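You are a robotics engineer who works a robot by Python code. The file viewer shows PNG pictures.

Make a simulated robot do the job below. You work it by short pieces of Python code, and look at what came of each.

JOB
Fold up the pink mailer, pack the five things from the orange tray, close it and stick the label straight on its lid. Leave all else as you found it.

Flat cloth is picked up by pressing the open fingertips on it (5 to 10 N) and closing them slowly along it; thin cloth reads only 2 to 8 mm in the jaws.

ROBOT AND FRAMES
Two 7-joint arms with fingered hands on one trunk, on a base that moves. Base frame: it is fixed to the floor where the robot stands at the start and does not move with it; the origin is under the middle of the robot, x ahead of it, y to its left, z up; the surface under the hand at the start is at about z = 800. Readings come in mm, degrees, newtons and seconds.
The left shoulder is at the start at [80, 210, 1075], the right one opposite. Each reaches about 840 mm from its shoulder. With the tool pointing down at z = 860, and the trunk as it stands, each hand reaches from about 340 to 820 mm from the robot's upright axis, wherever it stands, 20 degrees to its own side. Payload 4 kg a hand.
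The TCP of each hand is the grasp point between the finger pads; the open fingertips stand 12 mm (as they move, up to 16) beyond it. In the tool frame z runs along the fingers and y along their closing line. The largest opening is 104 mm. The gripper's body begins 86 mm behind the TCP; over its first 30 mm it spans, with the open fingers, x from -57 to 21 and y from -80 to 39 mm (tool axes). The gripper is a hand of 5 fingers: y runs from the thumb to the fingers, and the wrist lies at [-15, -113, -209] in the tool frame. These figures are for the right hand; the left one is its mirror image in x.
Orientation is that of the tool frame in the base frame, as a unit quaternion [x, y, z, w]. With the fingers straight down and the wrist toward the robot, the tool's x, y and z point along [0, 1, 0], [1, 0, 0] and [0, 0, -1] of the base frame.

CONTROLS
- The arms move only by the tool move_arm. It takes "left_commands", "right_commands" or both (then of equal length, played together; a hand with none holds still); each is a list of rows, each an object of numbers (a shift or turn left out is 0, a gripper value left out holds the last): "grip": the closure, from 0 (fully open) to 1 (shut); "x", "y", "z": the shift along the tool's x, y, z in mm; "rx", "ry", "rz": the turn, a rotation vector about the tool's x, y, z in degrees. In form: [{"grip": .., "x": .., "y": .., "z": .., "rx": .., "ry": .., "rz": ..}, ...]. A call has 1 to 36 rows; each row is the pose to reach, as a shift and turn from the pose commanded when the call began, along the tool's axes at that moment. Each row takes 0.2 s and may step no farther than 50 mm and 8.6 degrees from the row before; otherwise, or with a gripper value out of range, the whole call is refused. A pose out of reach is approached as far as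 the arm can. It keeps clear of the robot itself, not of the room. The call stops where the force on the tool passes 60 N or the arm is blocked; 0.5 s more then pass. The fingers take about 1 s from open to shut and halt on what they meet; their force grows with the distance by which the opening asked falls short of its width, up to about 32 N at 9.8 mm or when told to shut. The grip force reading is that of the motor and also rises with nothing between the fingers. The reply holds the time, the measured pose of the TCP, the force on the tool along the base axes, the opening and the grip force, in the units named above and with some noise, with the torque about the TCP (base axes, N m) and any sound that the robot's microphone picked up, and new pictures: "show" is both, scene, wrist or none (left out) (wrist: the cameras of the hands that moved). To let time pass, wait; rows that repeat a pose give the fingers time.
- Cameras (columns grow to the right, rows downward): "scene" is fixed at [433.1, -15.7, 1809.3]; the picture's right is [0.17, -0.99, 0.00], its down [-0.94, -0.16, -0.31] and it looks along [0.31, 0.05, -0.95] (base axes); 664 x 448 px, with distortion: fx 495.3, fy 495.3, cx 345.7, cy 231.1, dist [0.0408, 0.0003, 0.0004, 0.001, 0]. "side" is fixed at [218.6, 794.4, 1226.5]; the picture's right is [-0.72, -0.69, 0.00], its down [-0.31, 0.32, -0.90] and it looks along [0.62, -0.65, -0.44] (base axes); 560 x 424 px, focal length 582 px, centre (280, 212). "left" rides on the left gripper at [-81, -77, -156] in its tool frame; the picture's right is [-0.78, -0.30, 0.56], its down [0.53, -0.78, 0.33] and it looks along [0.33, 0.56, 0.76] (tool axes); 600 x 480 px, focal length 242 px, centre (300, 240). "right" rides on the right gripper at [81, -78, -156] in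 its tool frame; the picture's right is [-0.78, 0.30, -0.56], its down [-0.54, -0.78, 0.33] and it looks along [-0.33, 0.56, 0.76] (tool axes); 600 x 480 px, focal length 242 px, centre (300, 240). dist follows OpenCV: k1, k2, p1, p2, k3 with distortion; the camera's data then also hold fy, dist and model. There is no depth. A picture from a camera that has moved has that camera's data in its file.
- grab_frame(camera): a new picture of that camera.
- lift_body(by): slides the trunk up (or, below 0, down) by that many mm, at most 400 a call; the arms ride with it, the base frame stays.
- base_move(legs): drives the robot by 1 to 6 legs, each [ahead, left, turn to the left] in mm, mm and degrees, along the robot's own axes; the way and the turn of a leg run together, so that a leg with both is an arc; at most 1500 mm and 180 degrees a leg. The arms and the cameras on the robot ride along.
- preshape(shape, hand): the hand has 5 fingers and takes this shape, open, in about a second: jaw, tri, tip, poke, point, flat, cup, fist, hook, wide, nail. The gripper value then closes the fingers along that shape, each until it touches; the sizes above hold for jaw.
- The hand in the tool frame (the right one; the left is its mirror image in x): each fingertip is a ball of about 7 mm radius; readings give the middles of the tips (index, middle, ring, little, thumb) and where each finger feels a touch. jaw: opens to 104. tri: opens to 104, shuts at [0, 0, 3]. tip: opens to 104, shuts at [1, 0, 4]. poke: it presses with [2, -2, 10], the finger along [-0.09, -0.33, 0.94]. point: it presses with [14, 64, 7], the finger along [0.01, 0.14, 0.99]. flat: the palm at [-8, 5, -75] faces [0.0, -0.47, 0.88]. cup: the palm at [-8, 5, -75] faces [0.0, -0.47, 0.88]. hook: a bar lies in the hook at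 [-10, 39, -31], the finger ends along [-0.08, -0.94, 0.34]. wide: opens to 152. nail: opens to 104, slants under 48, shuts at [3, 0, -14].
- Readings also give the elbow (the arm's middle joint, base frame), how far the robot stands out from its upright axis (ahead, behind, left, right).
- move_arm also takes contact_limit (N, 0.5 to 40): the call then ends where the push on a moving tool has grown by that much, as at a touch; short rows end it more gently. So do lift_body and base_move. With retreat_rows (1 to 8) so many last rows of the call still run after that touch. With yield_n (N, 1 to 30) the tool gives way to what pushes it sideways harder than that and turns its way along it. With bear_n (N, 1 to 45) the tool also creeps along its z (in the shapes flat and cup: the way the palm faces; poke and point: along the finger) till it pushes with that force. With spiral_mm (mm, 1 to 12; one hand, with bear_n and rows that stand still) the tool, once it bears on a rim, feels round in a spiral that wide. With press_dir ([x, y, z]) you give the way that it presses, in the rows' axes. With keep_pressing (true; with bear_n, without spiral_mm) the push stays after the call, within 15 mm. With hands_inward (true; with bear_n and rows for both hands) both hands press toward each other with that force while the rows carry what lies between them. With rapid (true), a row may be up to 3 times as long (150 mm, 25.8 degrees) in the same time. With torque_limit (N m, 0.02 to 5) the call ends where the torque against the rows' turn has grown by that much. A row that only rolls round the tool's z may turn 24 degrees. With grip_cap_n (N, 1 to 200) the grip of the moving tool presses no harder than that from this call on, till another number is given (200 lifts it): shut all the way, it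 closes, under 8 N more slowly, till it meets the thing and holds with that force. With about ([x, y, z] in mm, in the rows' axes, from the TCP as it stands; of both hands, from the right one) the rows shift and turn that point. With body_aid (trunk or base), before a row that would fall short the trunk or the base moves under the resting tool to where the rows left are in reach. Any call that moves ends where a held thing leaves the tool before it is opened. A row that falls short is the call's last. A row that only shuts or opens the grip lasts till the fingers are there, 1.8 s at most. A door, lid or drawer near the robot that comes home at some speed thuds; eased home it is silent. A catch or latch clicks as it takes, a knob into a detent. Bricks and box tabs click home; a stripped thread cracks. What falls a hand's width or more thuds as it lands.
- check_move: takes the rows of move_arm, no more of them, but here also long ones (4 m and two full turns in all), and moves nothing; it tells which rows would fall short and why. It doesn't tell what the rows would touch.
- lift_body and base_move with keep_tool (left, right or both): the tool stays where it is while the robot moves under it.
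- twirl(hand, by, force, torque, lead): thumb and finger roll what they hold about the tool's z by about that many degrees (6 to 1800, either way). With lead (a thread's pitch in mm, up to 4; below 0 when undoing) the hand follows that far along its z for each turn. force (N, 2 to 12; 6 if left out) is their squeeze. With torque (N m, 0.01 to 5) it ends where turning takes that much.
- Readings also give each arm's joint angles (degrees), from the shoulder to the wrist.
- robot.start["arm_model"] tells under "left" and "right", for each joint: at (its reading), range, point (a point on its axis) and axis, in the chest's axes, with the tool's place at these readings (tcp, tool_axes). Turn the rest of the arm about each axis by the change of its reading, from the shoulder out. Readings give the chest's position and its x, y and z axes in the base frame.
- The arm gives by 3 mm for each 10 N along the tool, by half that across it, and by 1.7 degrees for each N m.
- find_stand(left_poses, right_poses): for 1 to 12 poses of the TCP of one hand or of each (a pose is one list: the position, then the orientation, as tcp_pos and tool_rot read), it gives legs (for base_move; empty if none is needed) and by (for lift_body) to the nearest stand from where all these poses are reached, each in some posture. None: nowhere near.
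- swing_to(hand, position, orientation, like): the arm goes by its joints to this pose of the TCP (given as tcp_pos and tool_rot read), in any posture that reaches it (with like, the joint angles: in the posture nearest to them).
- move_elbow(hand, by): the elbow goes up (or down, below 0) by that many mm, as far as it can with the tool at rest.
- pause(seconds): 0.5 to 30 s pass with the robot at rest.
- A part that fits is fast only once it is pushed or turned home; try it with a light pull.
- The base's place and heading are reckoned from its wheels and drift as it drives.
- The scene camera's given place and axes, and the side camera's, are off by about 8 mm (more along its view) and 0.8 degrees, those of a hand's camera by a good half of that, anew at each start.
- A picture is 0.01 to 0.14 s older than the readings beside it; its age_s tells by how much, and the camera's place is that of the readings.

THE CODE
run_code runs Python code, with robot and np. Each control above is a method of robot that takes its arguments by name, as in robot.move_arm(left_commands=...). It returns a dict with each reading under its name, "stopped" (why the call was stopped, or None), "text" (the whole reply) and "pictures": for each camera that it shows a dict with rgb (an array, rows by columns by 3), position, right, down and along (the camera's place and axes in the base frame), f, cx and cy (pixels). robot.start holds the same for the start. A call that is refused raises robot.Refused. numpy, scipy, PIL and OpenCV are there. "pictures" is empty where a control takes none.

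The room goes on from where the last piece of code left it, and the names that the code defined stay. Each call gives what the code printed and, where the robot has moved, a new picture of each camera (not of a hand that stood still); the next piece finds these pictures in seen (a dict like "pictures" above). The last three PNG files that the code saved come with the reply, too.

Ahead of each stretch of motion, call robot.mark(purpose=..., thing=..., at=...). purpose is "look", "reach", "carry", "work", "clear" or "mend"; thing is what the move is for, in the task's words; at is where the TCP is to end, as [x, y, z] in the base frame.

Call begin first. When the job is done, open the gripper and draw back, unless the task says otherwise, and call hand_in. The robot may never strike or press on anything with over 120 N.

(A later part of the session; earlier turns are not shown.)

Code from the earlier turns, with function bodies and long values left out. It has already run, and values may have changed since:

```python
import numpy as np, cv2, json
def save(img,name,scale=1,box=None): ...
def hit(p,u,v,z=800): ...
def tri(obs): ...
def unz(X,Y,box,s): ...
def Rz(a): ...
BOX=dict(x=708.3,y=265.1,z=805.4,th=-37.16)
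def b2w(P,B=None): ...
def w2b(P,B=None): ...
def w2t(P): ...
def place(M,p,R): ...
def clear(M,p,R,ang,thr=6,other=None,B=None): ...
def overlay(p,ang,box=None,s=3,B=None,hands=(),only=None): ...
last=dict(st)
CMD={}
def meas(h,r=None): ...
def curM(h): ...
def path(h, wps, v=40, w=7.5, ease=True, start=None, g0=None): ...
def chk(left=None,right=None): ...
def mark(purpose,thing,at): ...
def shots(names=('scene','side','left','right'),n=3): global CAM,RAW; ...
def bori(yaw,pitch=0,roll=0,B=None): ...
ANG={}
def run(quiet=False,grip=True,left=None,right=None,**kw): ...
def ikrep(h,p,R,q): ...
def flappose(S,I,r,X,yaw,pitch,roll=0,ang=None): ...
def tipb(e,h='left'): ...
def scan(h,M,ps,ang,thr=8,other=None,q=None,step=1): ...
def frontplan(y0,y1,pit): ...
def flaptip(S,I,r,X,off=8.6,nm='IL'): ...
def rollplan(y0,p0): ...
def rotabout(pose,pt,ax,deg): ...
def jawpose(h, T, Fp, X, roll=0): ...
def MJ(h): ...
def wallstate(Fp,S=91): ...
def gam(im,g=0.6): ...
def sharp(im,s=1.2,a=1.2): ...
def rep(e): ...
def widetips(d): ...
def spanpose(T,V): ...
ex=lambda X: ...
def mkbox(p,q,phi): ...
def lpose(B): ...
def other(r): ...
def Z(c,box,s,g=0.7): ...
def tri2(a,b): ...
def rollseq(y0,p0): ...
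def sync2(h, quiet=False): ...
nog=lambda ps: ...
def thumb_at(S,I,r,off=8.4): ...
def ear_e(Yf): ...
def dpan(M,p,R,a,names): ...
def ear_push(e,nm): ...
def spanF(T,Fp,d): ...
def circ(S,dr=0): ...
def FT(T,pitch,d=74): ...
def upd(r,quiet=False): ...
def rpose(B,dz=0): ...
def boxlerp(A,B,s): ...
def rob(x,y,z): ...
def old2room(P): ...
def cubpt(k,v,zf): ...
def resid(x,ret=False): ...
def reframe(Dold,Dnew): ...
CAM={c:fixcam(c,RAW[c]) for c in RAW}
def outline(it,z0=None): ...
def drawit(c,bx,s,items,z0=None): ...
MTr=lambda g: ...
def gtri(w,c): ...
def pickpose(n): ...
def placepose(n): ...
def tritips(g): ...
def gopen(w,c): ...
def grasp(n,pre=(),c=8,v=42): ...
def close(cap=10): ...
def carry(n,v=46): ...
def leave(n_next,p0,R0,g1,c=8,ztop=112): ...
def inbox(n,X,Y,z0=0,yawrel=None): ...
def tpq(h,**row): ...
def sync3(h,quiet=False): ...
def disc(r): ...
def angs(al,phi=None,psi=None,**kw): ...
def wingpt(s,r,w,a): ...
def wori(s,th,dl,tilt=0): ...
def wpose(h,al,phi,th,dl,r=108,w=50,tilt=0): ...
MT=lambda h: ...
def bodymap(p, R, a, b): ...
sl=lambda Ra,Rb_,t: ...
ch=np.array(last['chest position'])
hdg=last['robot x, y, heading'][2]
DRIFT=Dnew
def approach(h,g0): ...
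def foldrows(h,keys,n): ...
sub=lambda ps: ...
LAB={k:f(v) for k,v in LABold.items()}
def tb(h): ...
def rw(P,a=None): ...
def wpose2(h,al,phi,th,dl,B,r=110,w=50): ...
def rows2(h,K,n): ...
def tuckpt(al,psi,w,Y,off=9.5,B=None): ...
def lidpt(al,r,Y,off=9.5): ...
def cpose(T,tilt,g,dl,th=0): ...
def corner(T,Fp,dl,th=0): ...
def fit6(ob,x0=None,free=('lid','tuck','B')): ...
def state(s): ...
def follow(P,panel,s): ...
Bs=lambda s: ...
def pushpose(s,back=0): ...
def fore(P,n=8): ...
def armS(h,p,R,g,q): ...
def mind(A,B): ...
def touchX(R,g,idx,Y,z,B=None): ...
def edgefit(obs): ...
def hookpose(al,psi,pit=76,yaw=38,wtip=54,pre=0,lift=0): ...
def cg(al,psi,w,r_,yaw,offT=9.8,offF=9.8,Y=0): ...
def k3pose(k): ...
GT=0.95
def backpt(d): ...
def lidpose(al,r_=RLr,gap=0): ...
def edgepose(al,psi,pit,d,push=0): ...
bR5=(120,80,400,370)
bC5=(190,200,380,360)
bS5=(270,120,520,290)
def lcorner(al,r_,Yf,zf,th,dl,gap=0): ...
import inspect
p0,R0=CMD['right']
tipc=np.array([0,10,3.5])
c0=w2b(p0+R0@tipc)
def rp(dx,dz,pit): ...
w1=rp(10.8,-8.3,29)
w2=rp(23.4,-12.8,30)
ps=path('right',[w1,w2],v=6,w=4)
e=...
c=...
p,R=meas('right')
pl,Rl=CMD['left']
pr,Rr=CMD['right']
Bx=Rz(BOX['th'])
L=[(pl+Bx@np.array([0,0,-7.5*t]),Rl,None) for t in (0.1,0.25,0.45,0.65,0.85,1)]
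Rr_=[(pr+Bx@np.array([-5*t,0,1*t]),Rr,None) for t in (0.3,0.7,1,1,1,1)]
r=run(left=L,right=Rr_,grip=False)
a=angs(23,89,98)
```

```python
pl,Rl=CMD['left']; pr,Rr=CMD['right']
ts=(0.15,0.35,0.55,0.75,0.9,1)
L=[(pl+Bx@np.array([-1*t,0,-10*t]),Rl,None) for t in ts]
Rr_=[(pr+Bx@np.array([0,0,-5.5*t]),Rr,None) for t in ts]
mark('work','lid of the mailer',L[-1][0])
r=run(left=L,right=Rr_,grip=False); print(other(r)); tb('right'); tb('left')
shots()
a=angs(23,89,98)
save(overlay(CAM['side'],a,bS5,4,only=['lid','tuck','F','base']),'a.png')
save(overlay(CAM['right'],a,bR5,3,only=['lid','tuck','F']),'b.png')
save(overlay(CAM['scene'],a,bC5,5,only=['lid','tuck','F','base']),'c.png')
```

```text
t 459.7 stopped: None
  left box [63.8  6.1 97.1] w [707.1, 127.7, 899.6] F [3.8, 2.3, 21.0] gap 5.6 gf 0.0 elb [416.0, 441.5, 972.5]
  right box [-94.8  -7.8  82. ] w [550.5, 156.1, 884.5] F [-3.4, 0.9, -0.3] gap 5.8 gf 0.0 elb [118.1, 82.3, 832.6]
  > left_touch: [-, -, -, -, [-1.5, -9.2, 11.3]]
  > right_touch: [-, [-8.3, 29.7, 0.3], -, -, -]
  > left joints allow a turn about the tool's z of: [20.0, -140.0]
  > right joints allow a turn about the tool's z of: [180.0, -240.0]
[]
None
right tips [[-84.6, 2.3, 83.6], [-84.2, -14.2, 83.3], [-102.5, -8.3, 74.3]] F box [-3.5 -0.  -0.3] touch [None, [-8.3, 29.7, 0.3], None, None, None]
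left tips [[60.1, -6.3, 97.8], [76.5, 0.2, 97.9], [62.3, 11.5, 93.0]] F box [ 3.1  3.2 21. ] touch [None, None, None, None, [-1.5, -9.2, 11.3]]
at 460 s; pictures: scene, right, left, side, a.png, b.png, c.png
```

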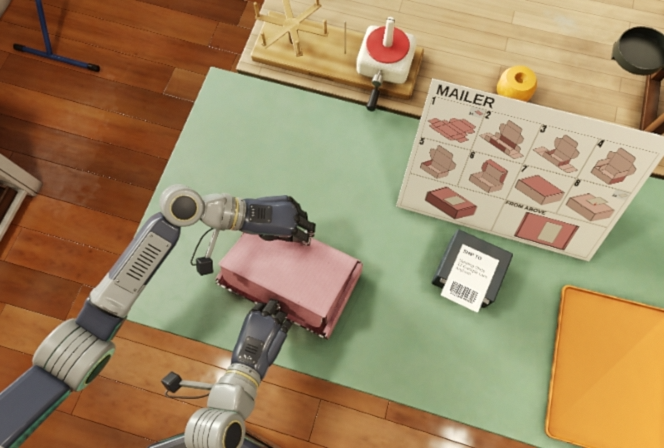

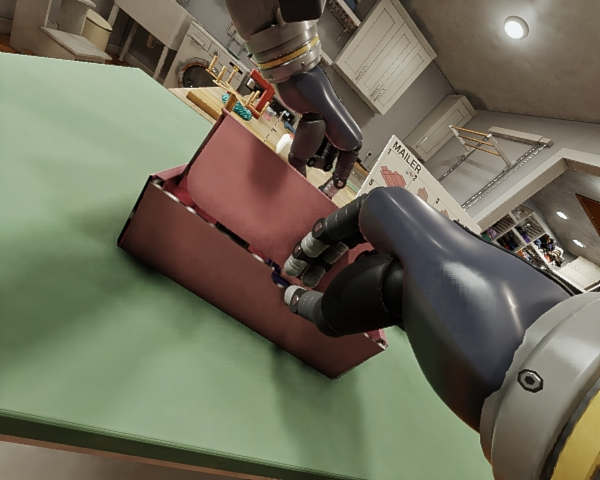

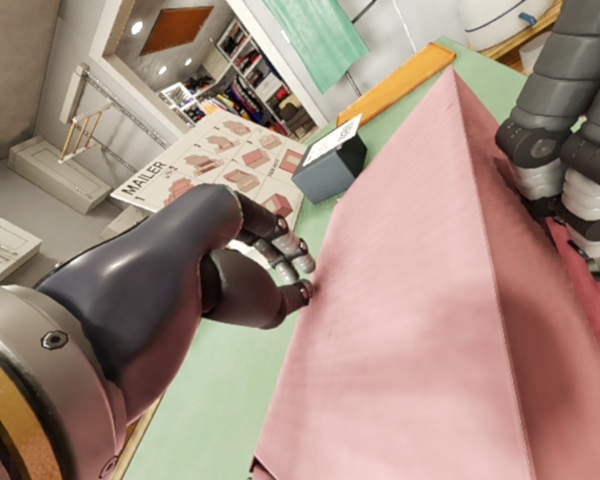

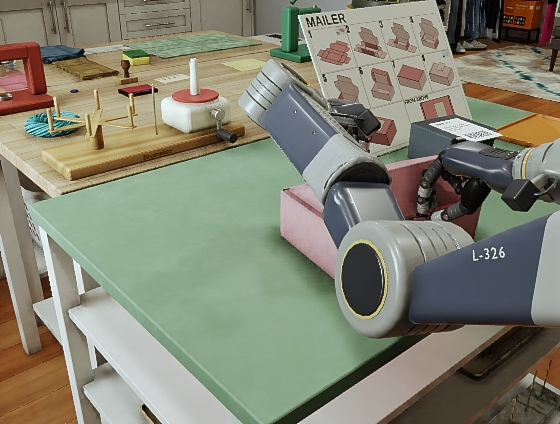

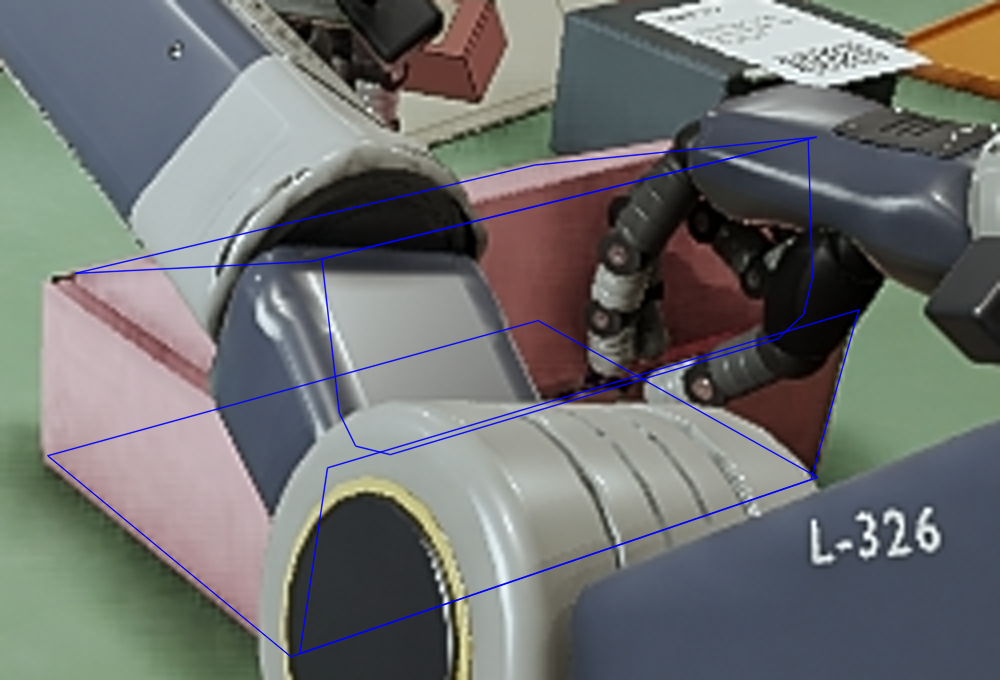

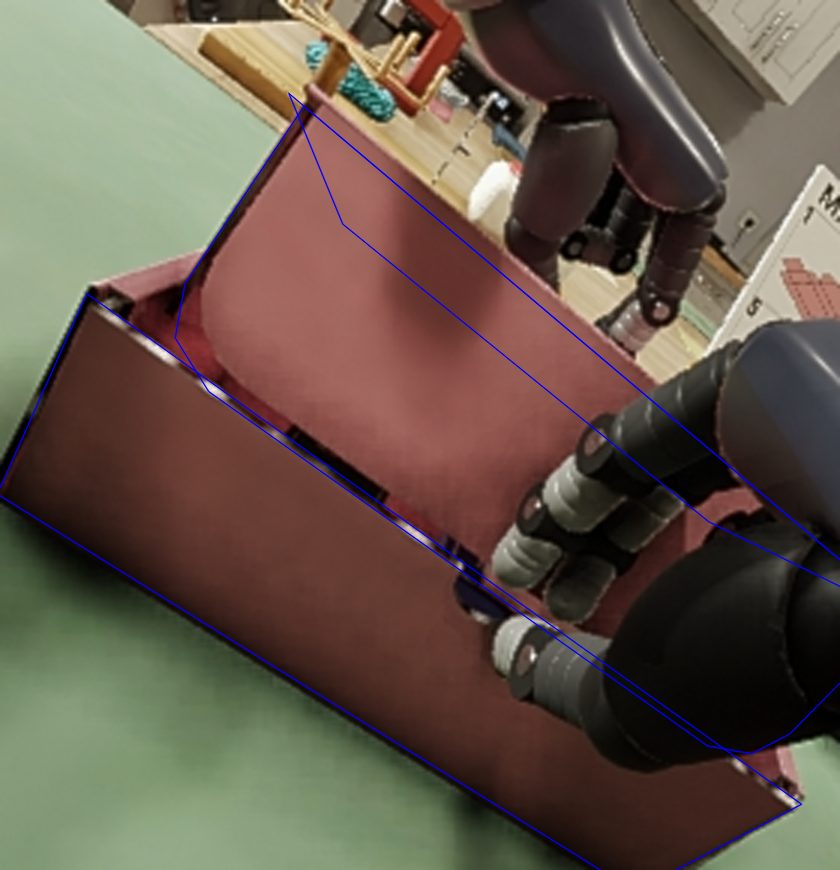

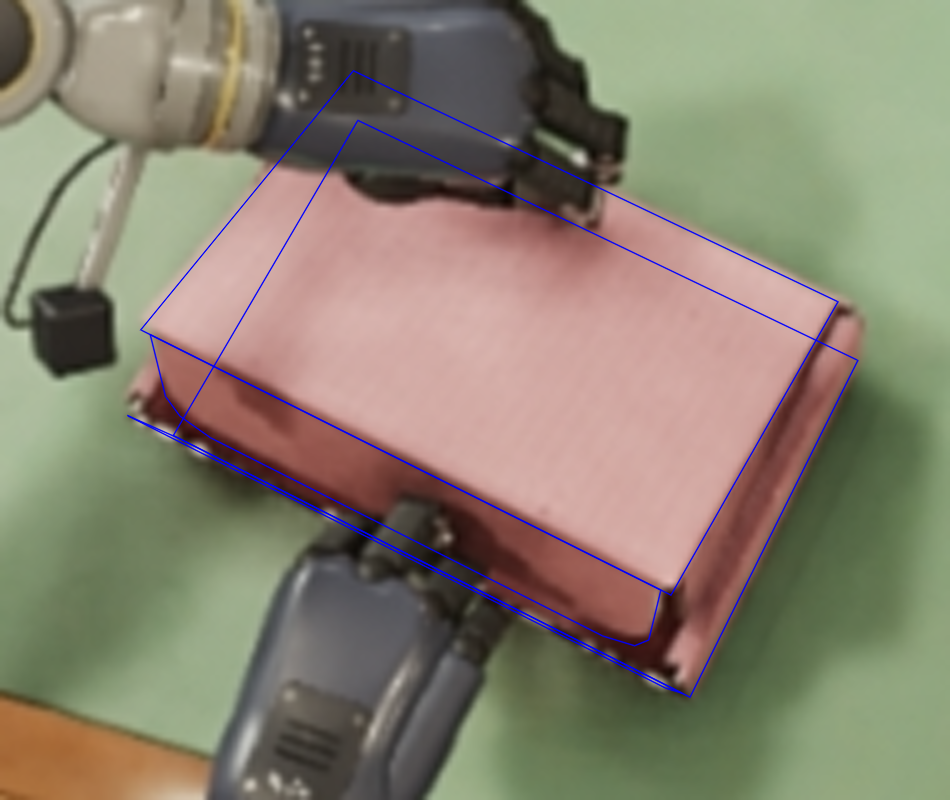

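```python
e=edgefit([('right',bR5,3,(300,427)),('right',bR5,3,(420,513)),('side',bS5,4,(560,389)),('side',bS5,4,(720,338)),('scene',bC5,5,(250,456)),('scene',bC5,5,(560,610))])
c=edgefit([('right',bR5,3,(400,165)),('right',bR5,3,(600,333)),('side',bS5,4,(600,172)),('scene',bC5,5,(250,381)),('scene',bC5,5,(600,556))])
w=edgefit([('right',bR5,3,(150,338)),('right',bR5,3,(410,523)),('side',bS5,4,(845,307)),('scene',bC5,5,(200,449)),('scene',bC5,5,(620,661))])
print('al',np.degrees(np.arctan2(c[1]-73.5,79-c[0])),'len',np.hypot(c[1]-73.5,79-c[0]),'tuck',np.linalg.norm(e-c),np.degrees(np.arctan2(c[1]-e[1],c[0]-e[0])))
save(Z('side',(400,180,490,240),10,0.55),'a.png')
save(Z('right',(130,140,260,270),7,0.55),'b.png')
```

```text
[-77.7  72.8] [ 0.1  0.3 -0.9  0.1 -0.2  0.3]
[-59.2 136.3] [-0.7  0.2  1.1 -0.2 -0.2]
[-84.   72.9] [-0.4 -0.2  1.2 -0.1  0. ]
al 24.428294363241672 len 151.84082711264972 tuck 66.15144801545799 73.82372319986193
at 460 s; pictures: a.png, b.png
```

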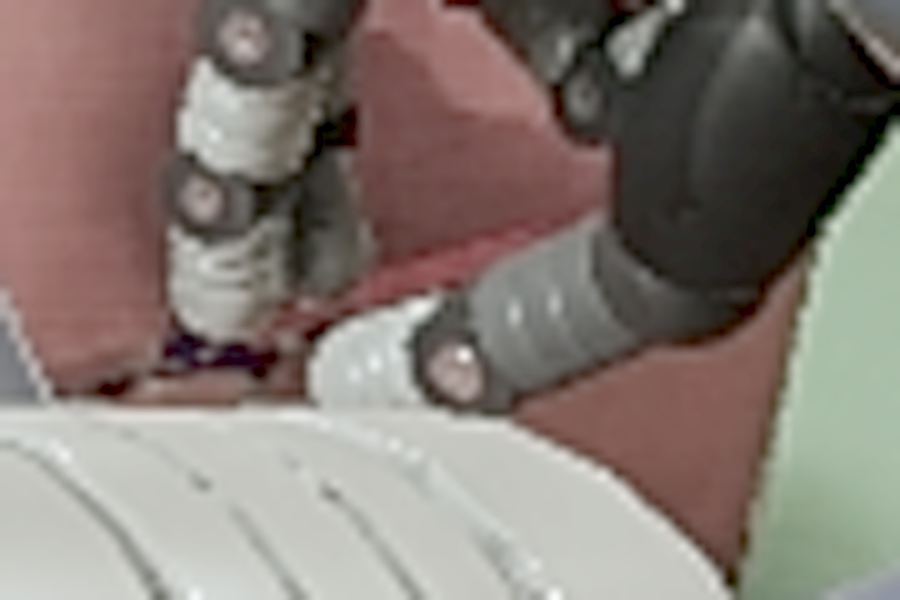

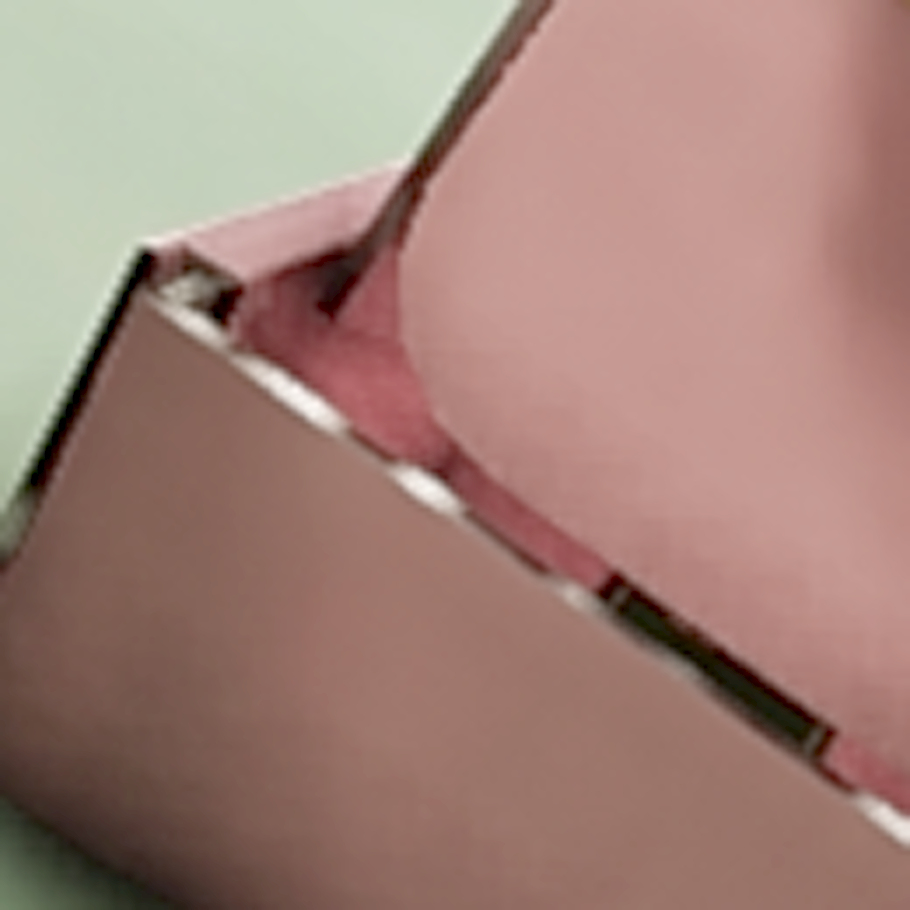

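```python
pl,Rl=CMD['left']; pr,Rr=CMD['right']
ts=(0.25,0.55,0.8,1)
L=[(pl+Bx@np.array([-2.5*t,0,-5.5*t]),Rl,None) for t in ts]
Rr_=[(pr+Bx@np.array([0,0,-1.5*t]),Rr,None) for t in ts]
mark('work','lid of the mailer',L[-1][0])
r=run(left=L,right=Rr_,grip=False); print(other(r)); tb('right'); tb('left')
shots()
a=angs(20,89,97)
save(overlay(CAM['side'],a,bS5,4,only=['lid','tuck','F','base']),'a.png')
save(overlay(CAM['right'],a,bR5,3,only=['lid','tuck','F']),'b.png')
save(overlay(CAM['scene'],a,bC5,5,only=['lid','tuck','F','base']),'c.png')
```

```text
t 461.0 stopped: None
  left box [62.3  6.6 94.5] w [705.8, 128.6, 897.0] F [4.3, 1.5, 26.1] gap 7.5 gf 0.0 elb [419.9, 440.1, 970.4]
  right box [-96.6  -5.6  81.1] w [549.3, 158.7, 883.6] F [-3.2, 1.5, 0.1] gap 5.4 gf 0.2 elb [120.2, 79.4, 833.6]
  > left_touch: [-, -, -, -, [-1.3, -9.4, 10.8]]
  > right_touch: [-, [-9.2, 30.0, -0.5], -, -, -]
  > left joints allow a turn about the tool's z of: [20.0, -140.0]
  > right joints allow a turn about the tool's z of: [180.0, -240.0]
[]
None
right tips [[-86.5, 4.5, 82.7], [-85.0, -14.0, 82.9], [-104.3, -6.1, 73.4]] F box [-3.5  0.6  0.1] touch [None, [-9.2, 30.0, -0.5], None, None, None]
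left tips [[58.7, -5.8, 95.2], [75.0, 0.8, 95.3], [60.2, 12.0, 90.6]] F box [ 3.8  2.6 26.1] touch [None, None, None, None, [-1.3, -9.4, 10.8]]
at 461 s; pictures: scene, side, a.png, b.png, c.png
```

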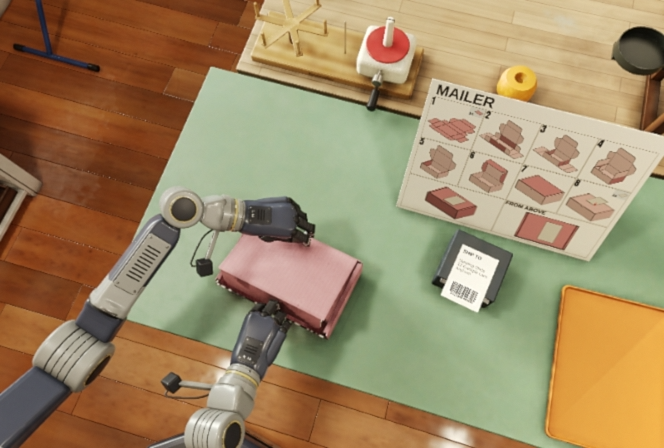

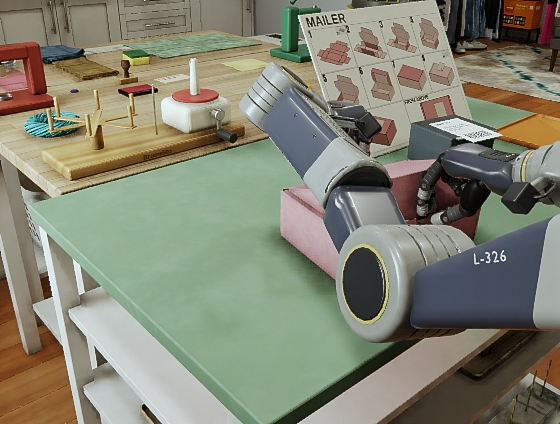

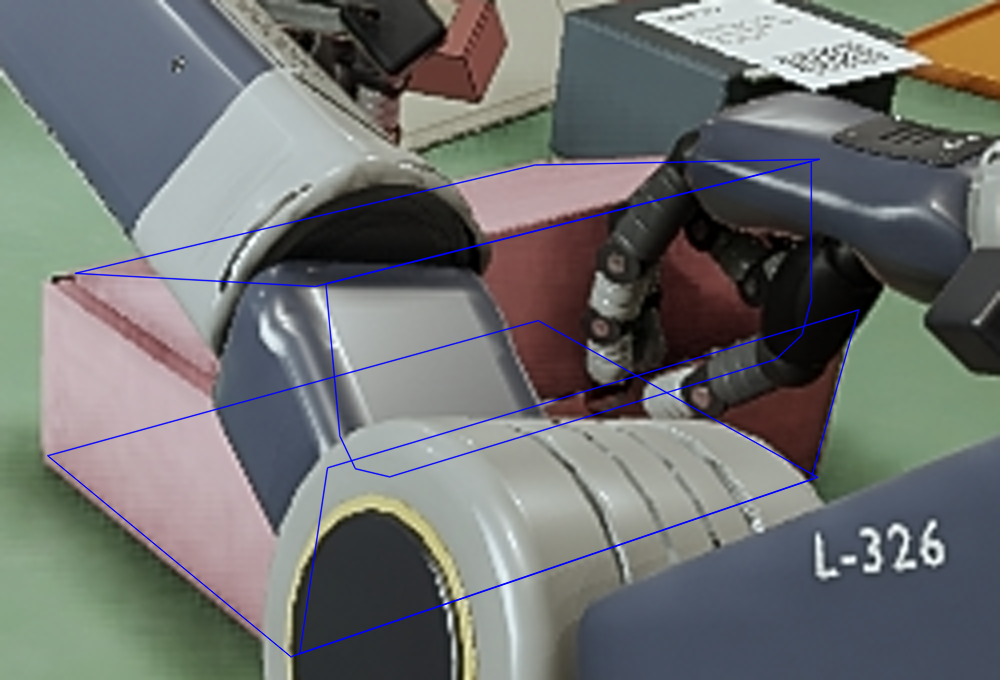

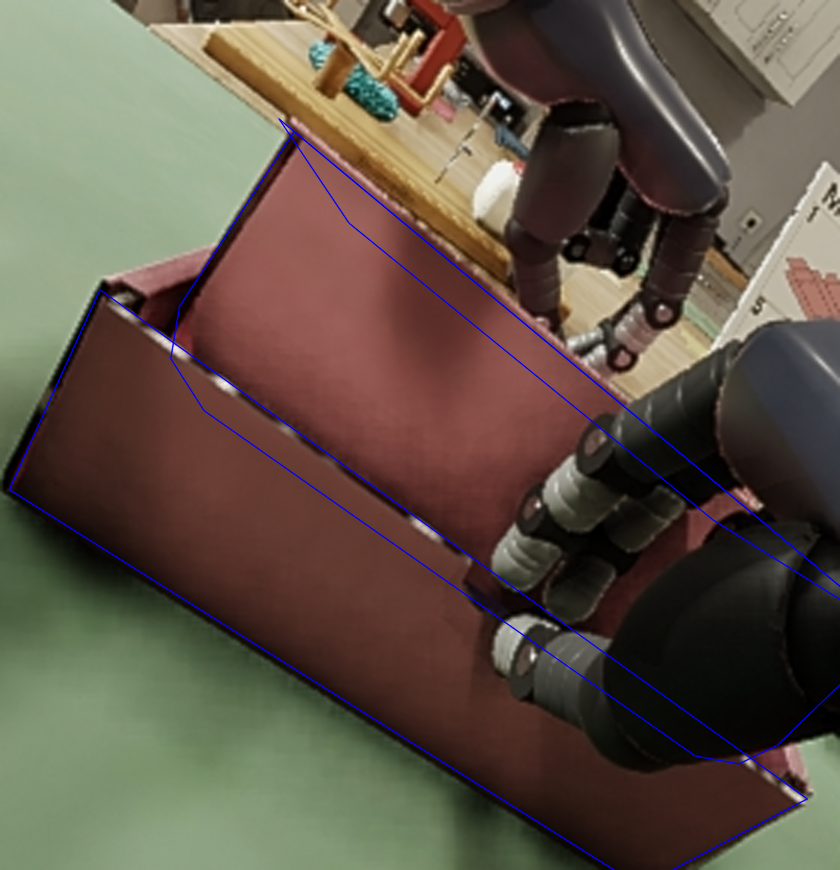

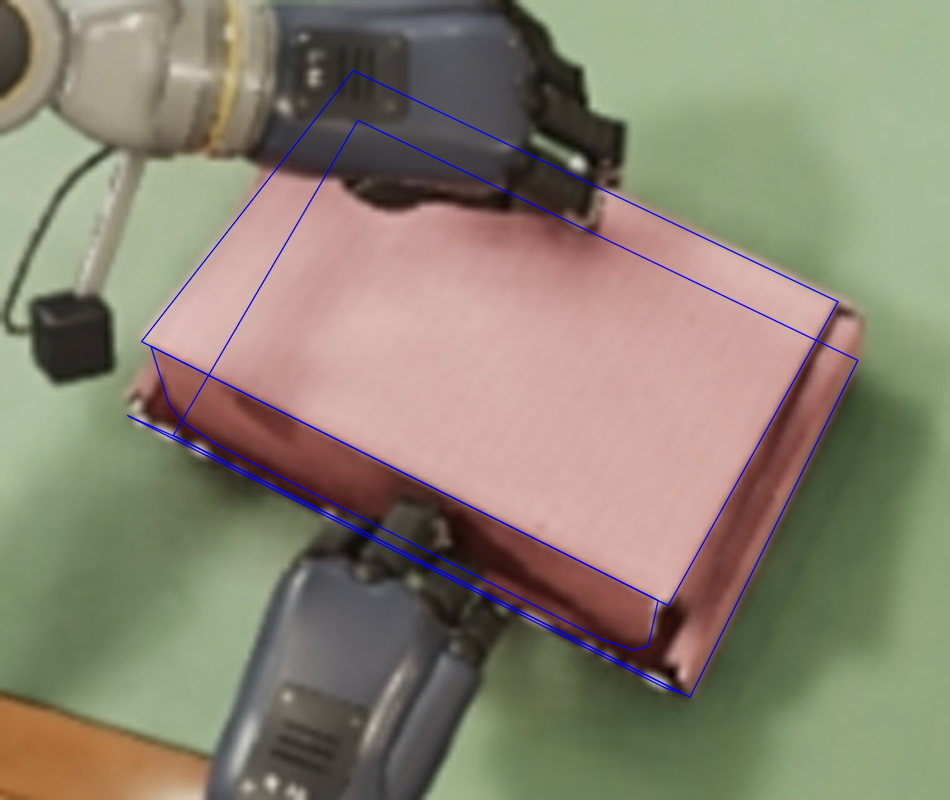

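```python
ANG['lid']=180-ANG['B']-20; ANG['tuck']=94
thc=np.array([0,-9.7,3.1]); RP=bori(7,20,0)
def thpose(al,r_=136,Y=-6,off=9.5): return b2w(lidpt(al,r_,Y,off))-RP@thc,RP,GT
pr,Rr=CMD['right']
wps=[(b2w([-104,-6.5,86]),bori(7,30,0),GT,10),(b2w([-110,-6.5,105]),bori(7,28,0),GT,22),(b2w([-100,-6.5,140]),bori(7,24,0),GT,30),(b2w([-60,-6,147]),RP,GT,30),thpose(20,off=13)+(15,)]
ps=path('right',wps,v=30,w=6)
a=angs(20,89,94); SLh=place(curM('left'),*meas('left'))
for p,R,g in ps: print(np.round(w2b(p),0),clear(MTr(GT),p,R,a,thr=8,other=SLh))
chk(right=ps)
```

```text
[-98.  -6.  83.] F-mf3:3 tuck-mf2:3
[-106.   -6.   91.] 
[-108.   -6.  111.] 
[-101.   -6.  137.] 
[-77.  -6. 144.] 
[-55.  -6. 145.] lid-th3:5 tuck-th3:6
[-43.  -5. 140.] lid-th3:4 tuck-th3:8
[-37.  -5. 138.] lid-th3:4
check: every row is in reach
right fingertips at the last pose, as now bent (base frame): [[619.0, 151.0, 940.0], [617.0, 133.0, 940.0], [579.0, 122.0, 989.0], [574.0, 111.0, 996.0], [599.0, 145.0, 934.0]]
at 461 s; pictures: scene, side
```

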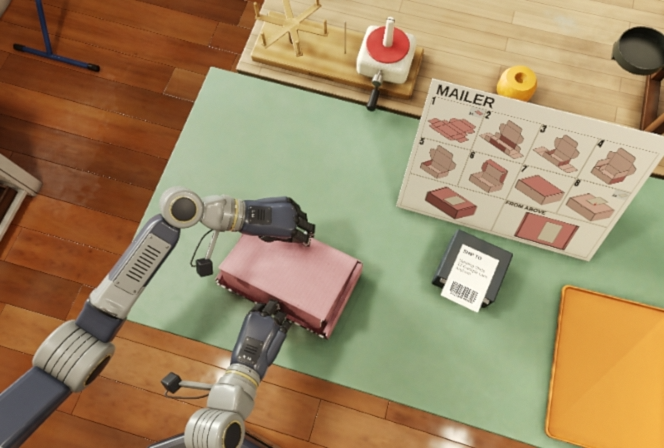

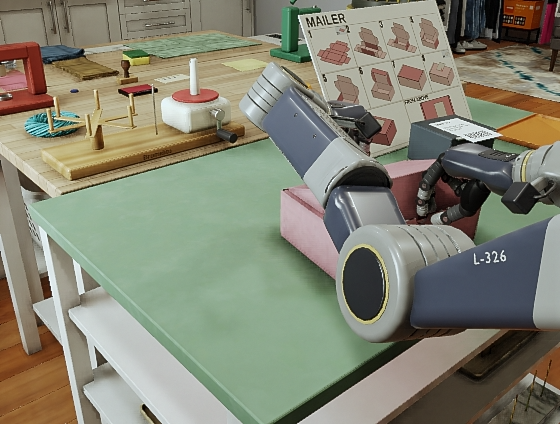

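```python
wps=[(b2w([-104,-6.5,82.5]),bori(7,30,0),GT,6),(b2w([-110,-6.5,105]),bori(7,28,0),GT,22),(b2w([-100,-6.5,143]),bori(7,24,0),GT,30),(b2w([-58,-6,151]),RP,GT,30),thpose(20,off=12)+(15,)]
ps=path('right',wps,v=30,w=6)
mark('reach','lid of the mailer',ps[-1][0])
r=run(right=nog(ps),grip=False); print(other(r)); tb('right'); tb('left')
shots()
a=angs(20,89,93)
save(overlay(CAM['side'],a,bS5,4,only=['lid','tuck','F','base']),'a.png')
save(overlay(CAM['right'],a,(60,120,400,440),3,only=['lid','tuck','F']),'b.png')
save(overlay(CAM['scene'],a,bC5,5,only=['lid','tuck','F','base']),'c.png')
```

```text
t 463.9 stopped: None
  left box [59.8  5.2 89. ] w [703.0, 127.9, 891.5] F [-1.2, 0.4, 18.8] gap 7.7 gf 0.1 elb [417.4, 439.9, 964.3]
  right box [-36.4  -6.  135.7] w [607.3, 142.5, 938.2] F [-0.1, 0.0, 0.5] gap 5.5 gf 0.0 elb [229.6, 70.8, 883.6]
  > left_touch: [-, -, -, -, [-4.2, -12.5, 12.5]]
  > right joints allow a turn about the tool's z of: [150.0, -180.0]
[]
None
right tips [[-26.2, 4.3, 135.4], [-24.5, -14.3, 135.8], [-45.3, -6.6, 129.4]] F box [-0.1 -0.   0.5] touch [None, [-9.2, 30.0, -0.5], None, None, None]
left tips [[56.1, -7.2, 89.7], [72.5, -0.7, 89.6], [54.8, 12.3, 82.9]] F box [-1.3  0.1 18.8] touch [None, None, None, None, [-4.2, -12.5, 12.5]]
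at 464 s; pictures: scene, right, left, side, a.png, b.png, c.png
```

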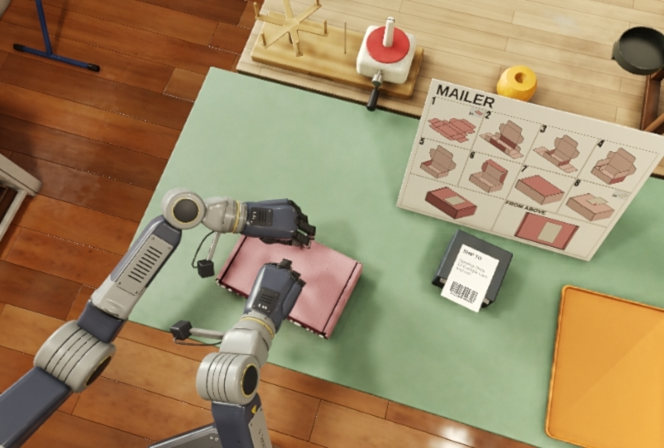

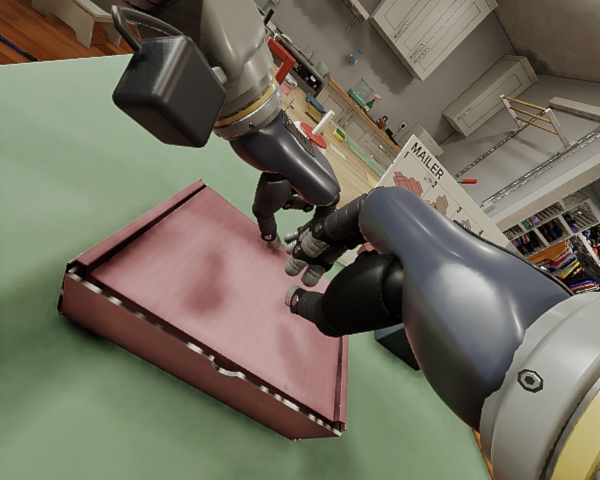

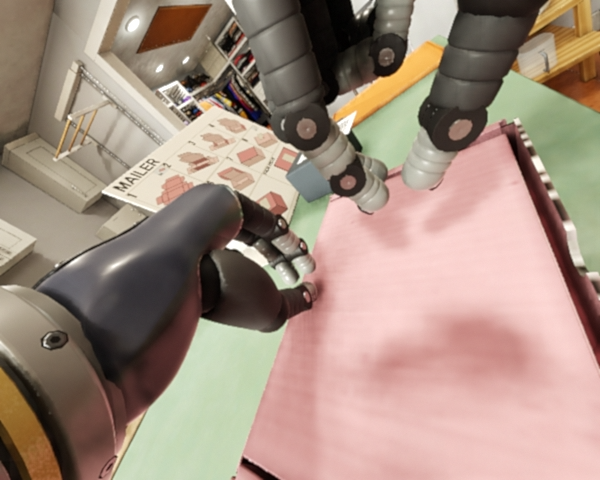

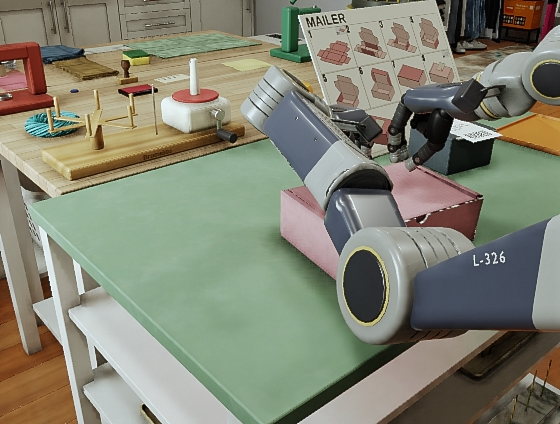

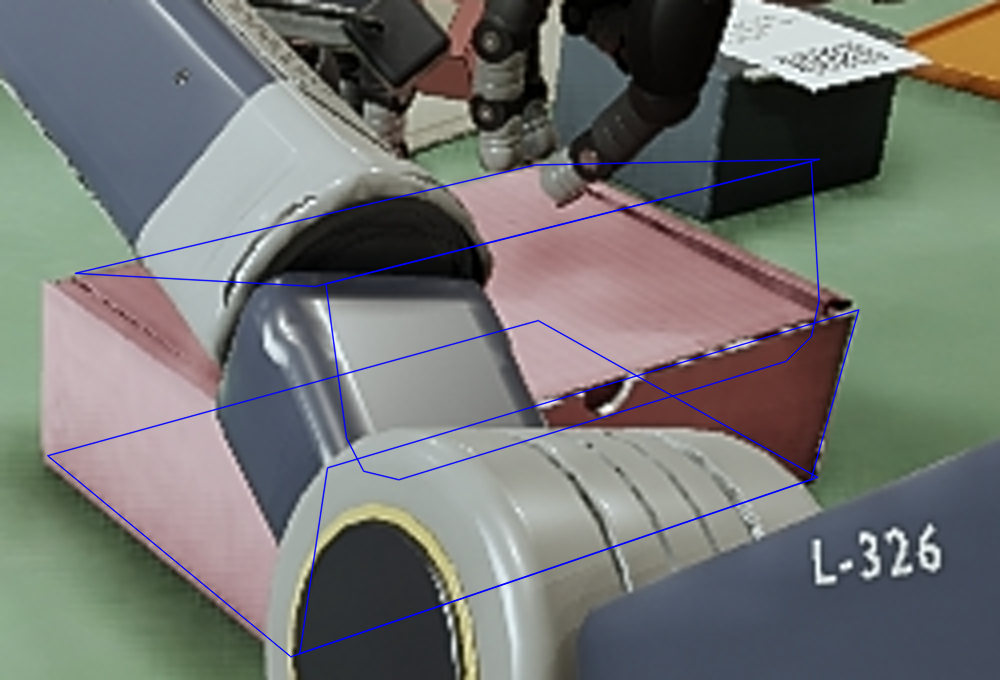

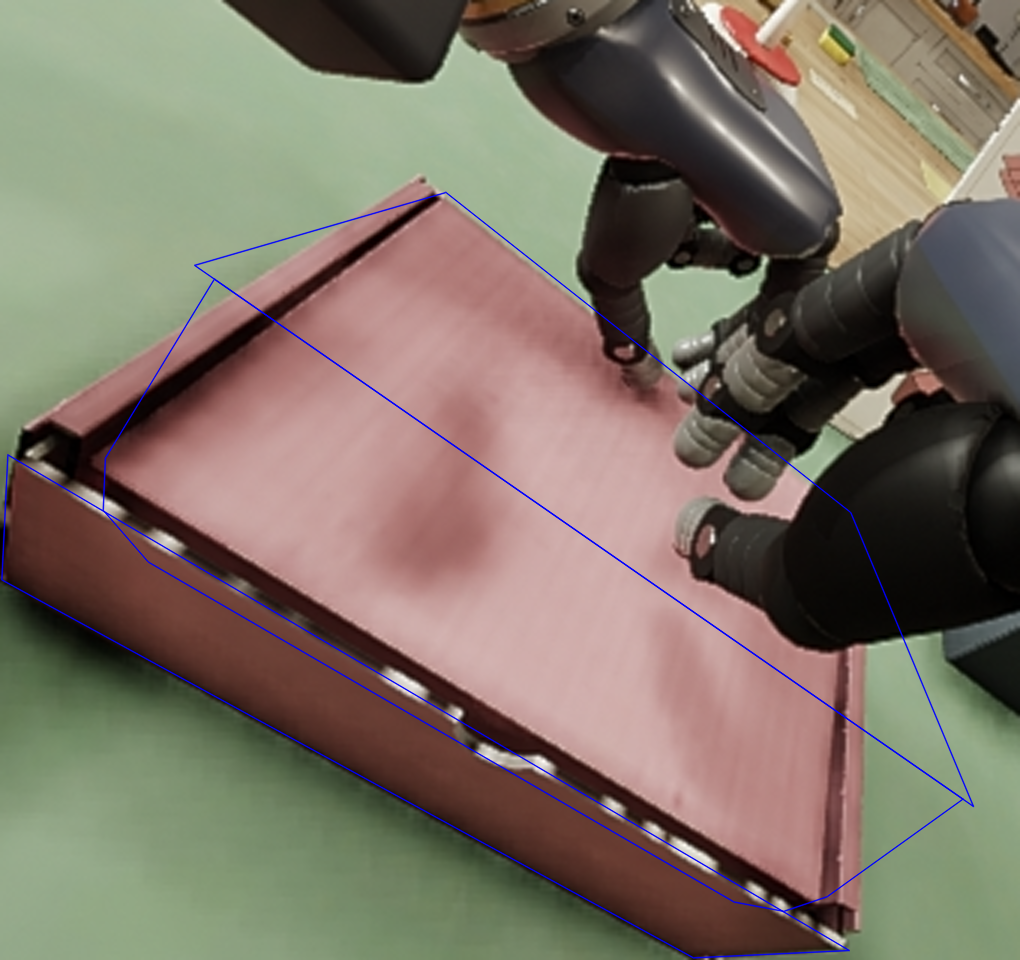

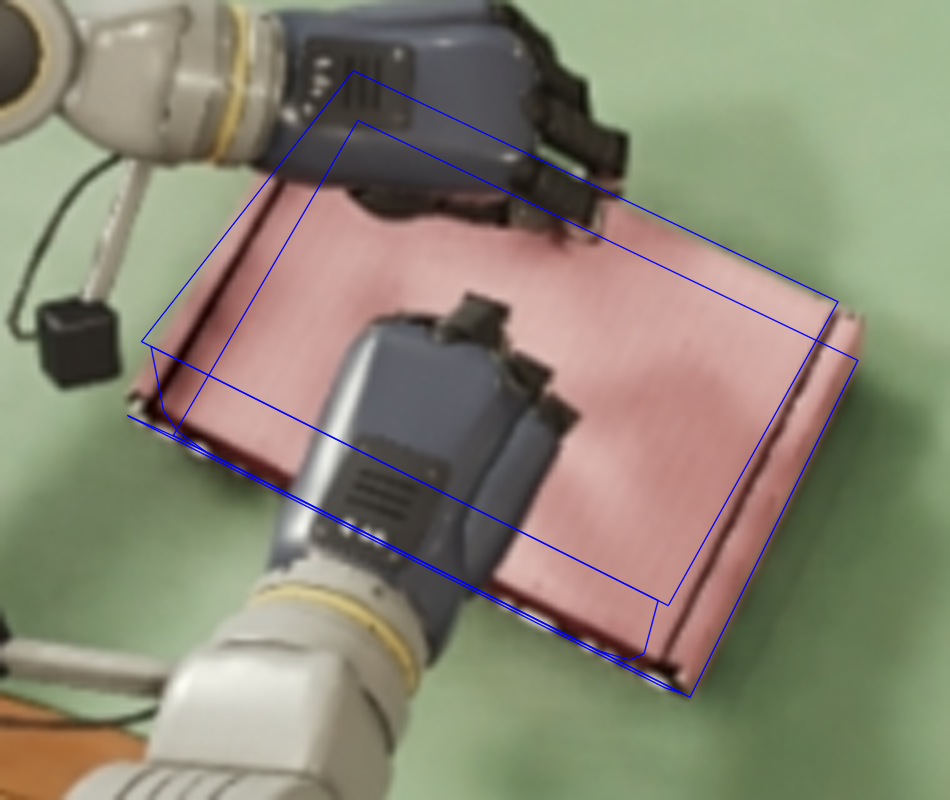

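```python
ANG['lid']=180-ANG['B']+1; ANG['tuck']=88
shots(n=6)
save(Z('scene',(410,160,620,320),5,0.9),'a.png')
save(Z('side',(400,90,520,190),8,0.8),'b.png')
save(Z('scene',(425,220,520,320),9,1.0),'c.png')
print(LAB, DRIFT, ch, hdg)
print(w2t(np.array(LAB) if not isinstance(LAB,dict) else np.array(list(LAB.values()))))
```

```text
{'BL': array([ 765.5, -187.5,  875.7]), 'BR': array([ 745.1, -262.4,  876.7]), 'FL': array([ 655. , -158.7,  872.5]), 'FR': array([ 634.1, -232.7,  874.4]), 'dFLtop': array([ 692. , -147.1,  874. ]), 'dFLbot': array([ 692.2, -148. ,  801.2]), 'dBRtop': array([ 764.4, -288. ,  873.7])} [2.4 6.4 0.8] [  33.6  325.1 1124.7] -16.6
[[322.6 672.7  74.9]
 [309.  749.1  75.9]
 [209.9 653.9  71.7]
 [195.8 729.5  73.6]
 [245.7 639.   73.2]
 [246.  639.9   0.4]
 [330.5 772.9  72.9]]
at 464 s; pictures: a.png, b.png, c.png
```

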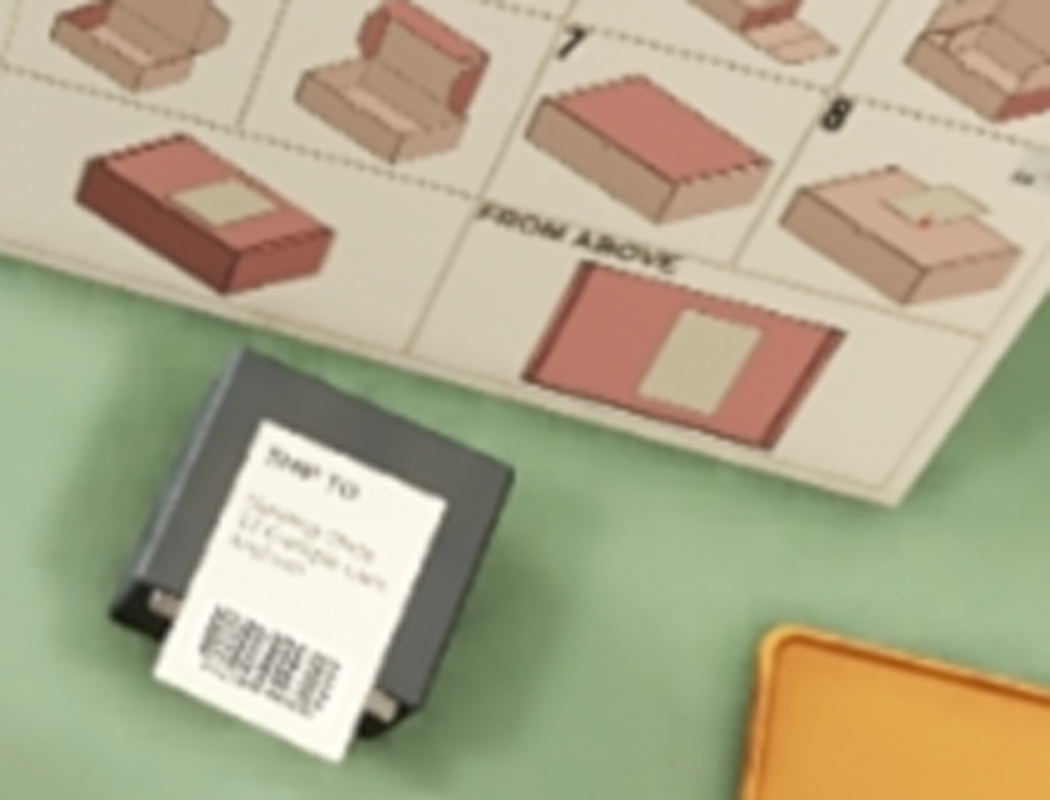

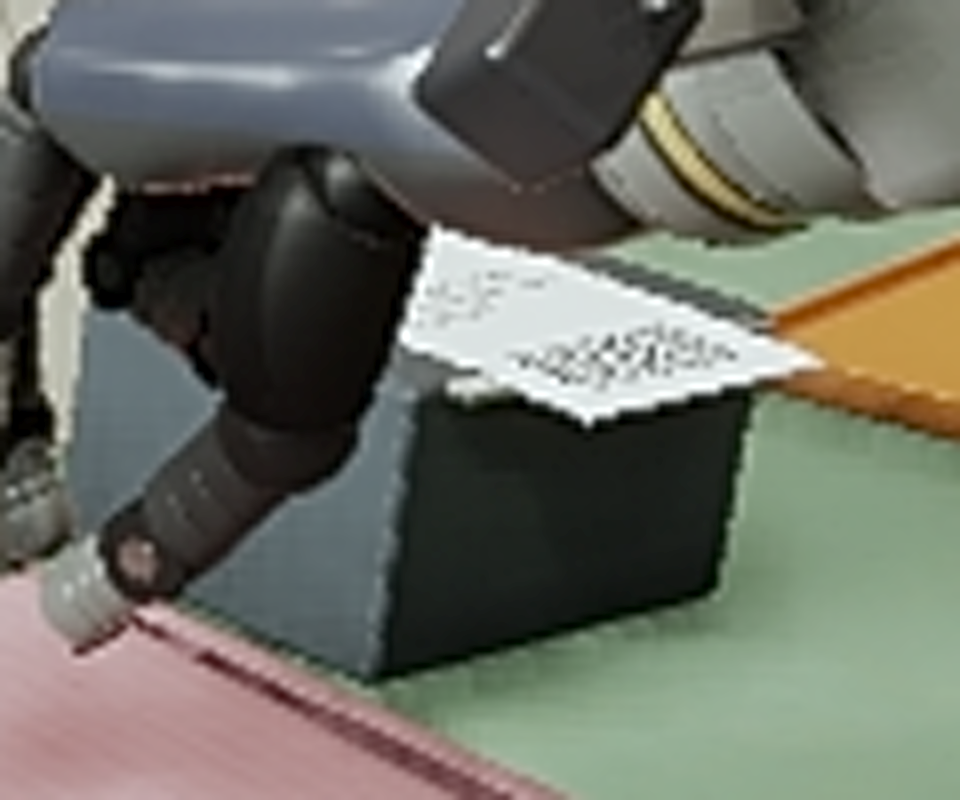

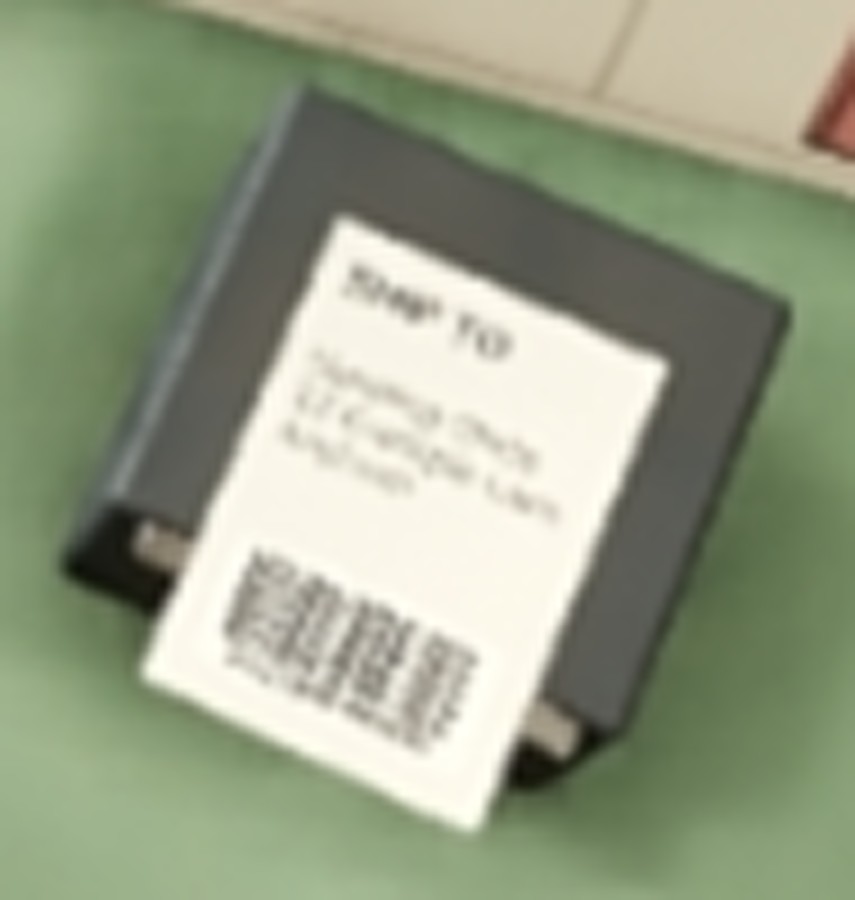

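```python
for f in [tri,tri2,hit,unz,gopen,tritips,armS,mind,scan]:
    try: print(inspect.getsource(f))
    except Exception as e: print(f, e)
bs=(425,220,520,320); bd=(400,90,520,190)
sc={'BL':(340,213),'BR':(671,364),'FL':(141,679),'FR':(477,835),'barL':(130,551),'barR':(566,759),'dFL':(108,492),'dFR':(622,735)}
sd={'FL':(587,423),'FR':(824,362),'barL':(461,399),'dFL':(417,394)}
for k in sd:
    print(k,tri2('scene',unz(*sc[k],bs,9),'side',unz(*sd[k],bd,8)) if False else tri([(CAM['scene'],unz(*sc[k],bs,9)),(CAM['side'],unz(*sd[k],bd,8))]))
```

```text
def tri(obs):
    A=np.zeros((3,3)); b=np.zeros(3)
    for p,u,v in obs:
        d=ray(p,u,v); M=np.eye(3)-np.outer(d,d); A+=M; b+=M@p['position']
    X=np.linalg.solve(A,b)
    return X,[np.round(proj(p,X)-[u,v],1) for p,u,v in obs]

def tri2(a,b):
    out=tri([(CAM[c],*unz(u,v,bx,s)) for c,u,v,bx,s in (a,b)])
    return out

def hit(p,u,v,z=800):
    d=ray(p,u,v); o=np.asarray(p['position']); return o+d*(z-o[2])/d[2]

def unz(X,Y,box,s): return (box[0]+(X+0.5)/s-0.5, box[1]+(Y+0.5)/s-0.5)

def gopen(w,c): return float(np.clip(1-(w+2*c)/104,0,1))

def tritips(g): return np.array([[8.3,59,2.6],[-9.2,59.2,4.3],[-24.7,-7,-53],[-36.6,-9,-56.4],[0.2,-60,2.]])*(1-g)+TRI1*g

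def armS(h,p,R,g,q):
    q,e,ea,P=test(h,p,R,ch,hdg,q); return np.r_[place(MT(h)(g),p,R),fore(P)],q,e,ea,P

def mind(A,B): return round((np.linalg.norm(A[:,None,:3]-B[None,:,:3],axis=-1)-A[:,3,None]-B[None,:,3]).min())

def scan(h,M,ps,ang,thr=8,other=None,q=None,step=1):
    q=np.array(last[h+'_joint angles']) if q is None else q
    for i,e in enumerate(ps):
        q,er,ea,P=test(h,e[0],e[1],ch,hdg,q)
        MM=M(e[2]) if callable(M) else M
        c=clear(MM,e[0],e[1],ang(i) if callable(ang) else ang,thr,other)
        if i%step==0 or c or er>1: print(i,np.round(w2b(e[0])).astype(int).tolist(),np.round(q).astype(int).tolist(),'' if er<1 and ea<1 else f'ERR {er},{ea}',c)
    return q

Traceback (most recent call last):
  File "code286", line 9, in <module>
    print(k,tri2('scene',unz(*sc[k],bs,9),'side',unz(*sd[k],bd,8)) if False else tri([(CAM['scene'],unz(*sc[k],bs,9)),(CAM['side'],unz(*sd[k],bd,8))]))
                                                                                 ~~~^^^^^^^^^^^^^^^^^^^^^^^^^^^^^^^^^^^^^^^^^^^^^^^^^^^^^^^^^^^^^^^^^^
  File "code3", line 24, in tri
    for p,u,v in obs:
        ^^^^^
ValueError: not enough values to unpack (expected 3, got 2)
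at 464 s; pictures: none, as the robot has not moved
```

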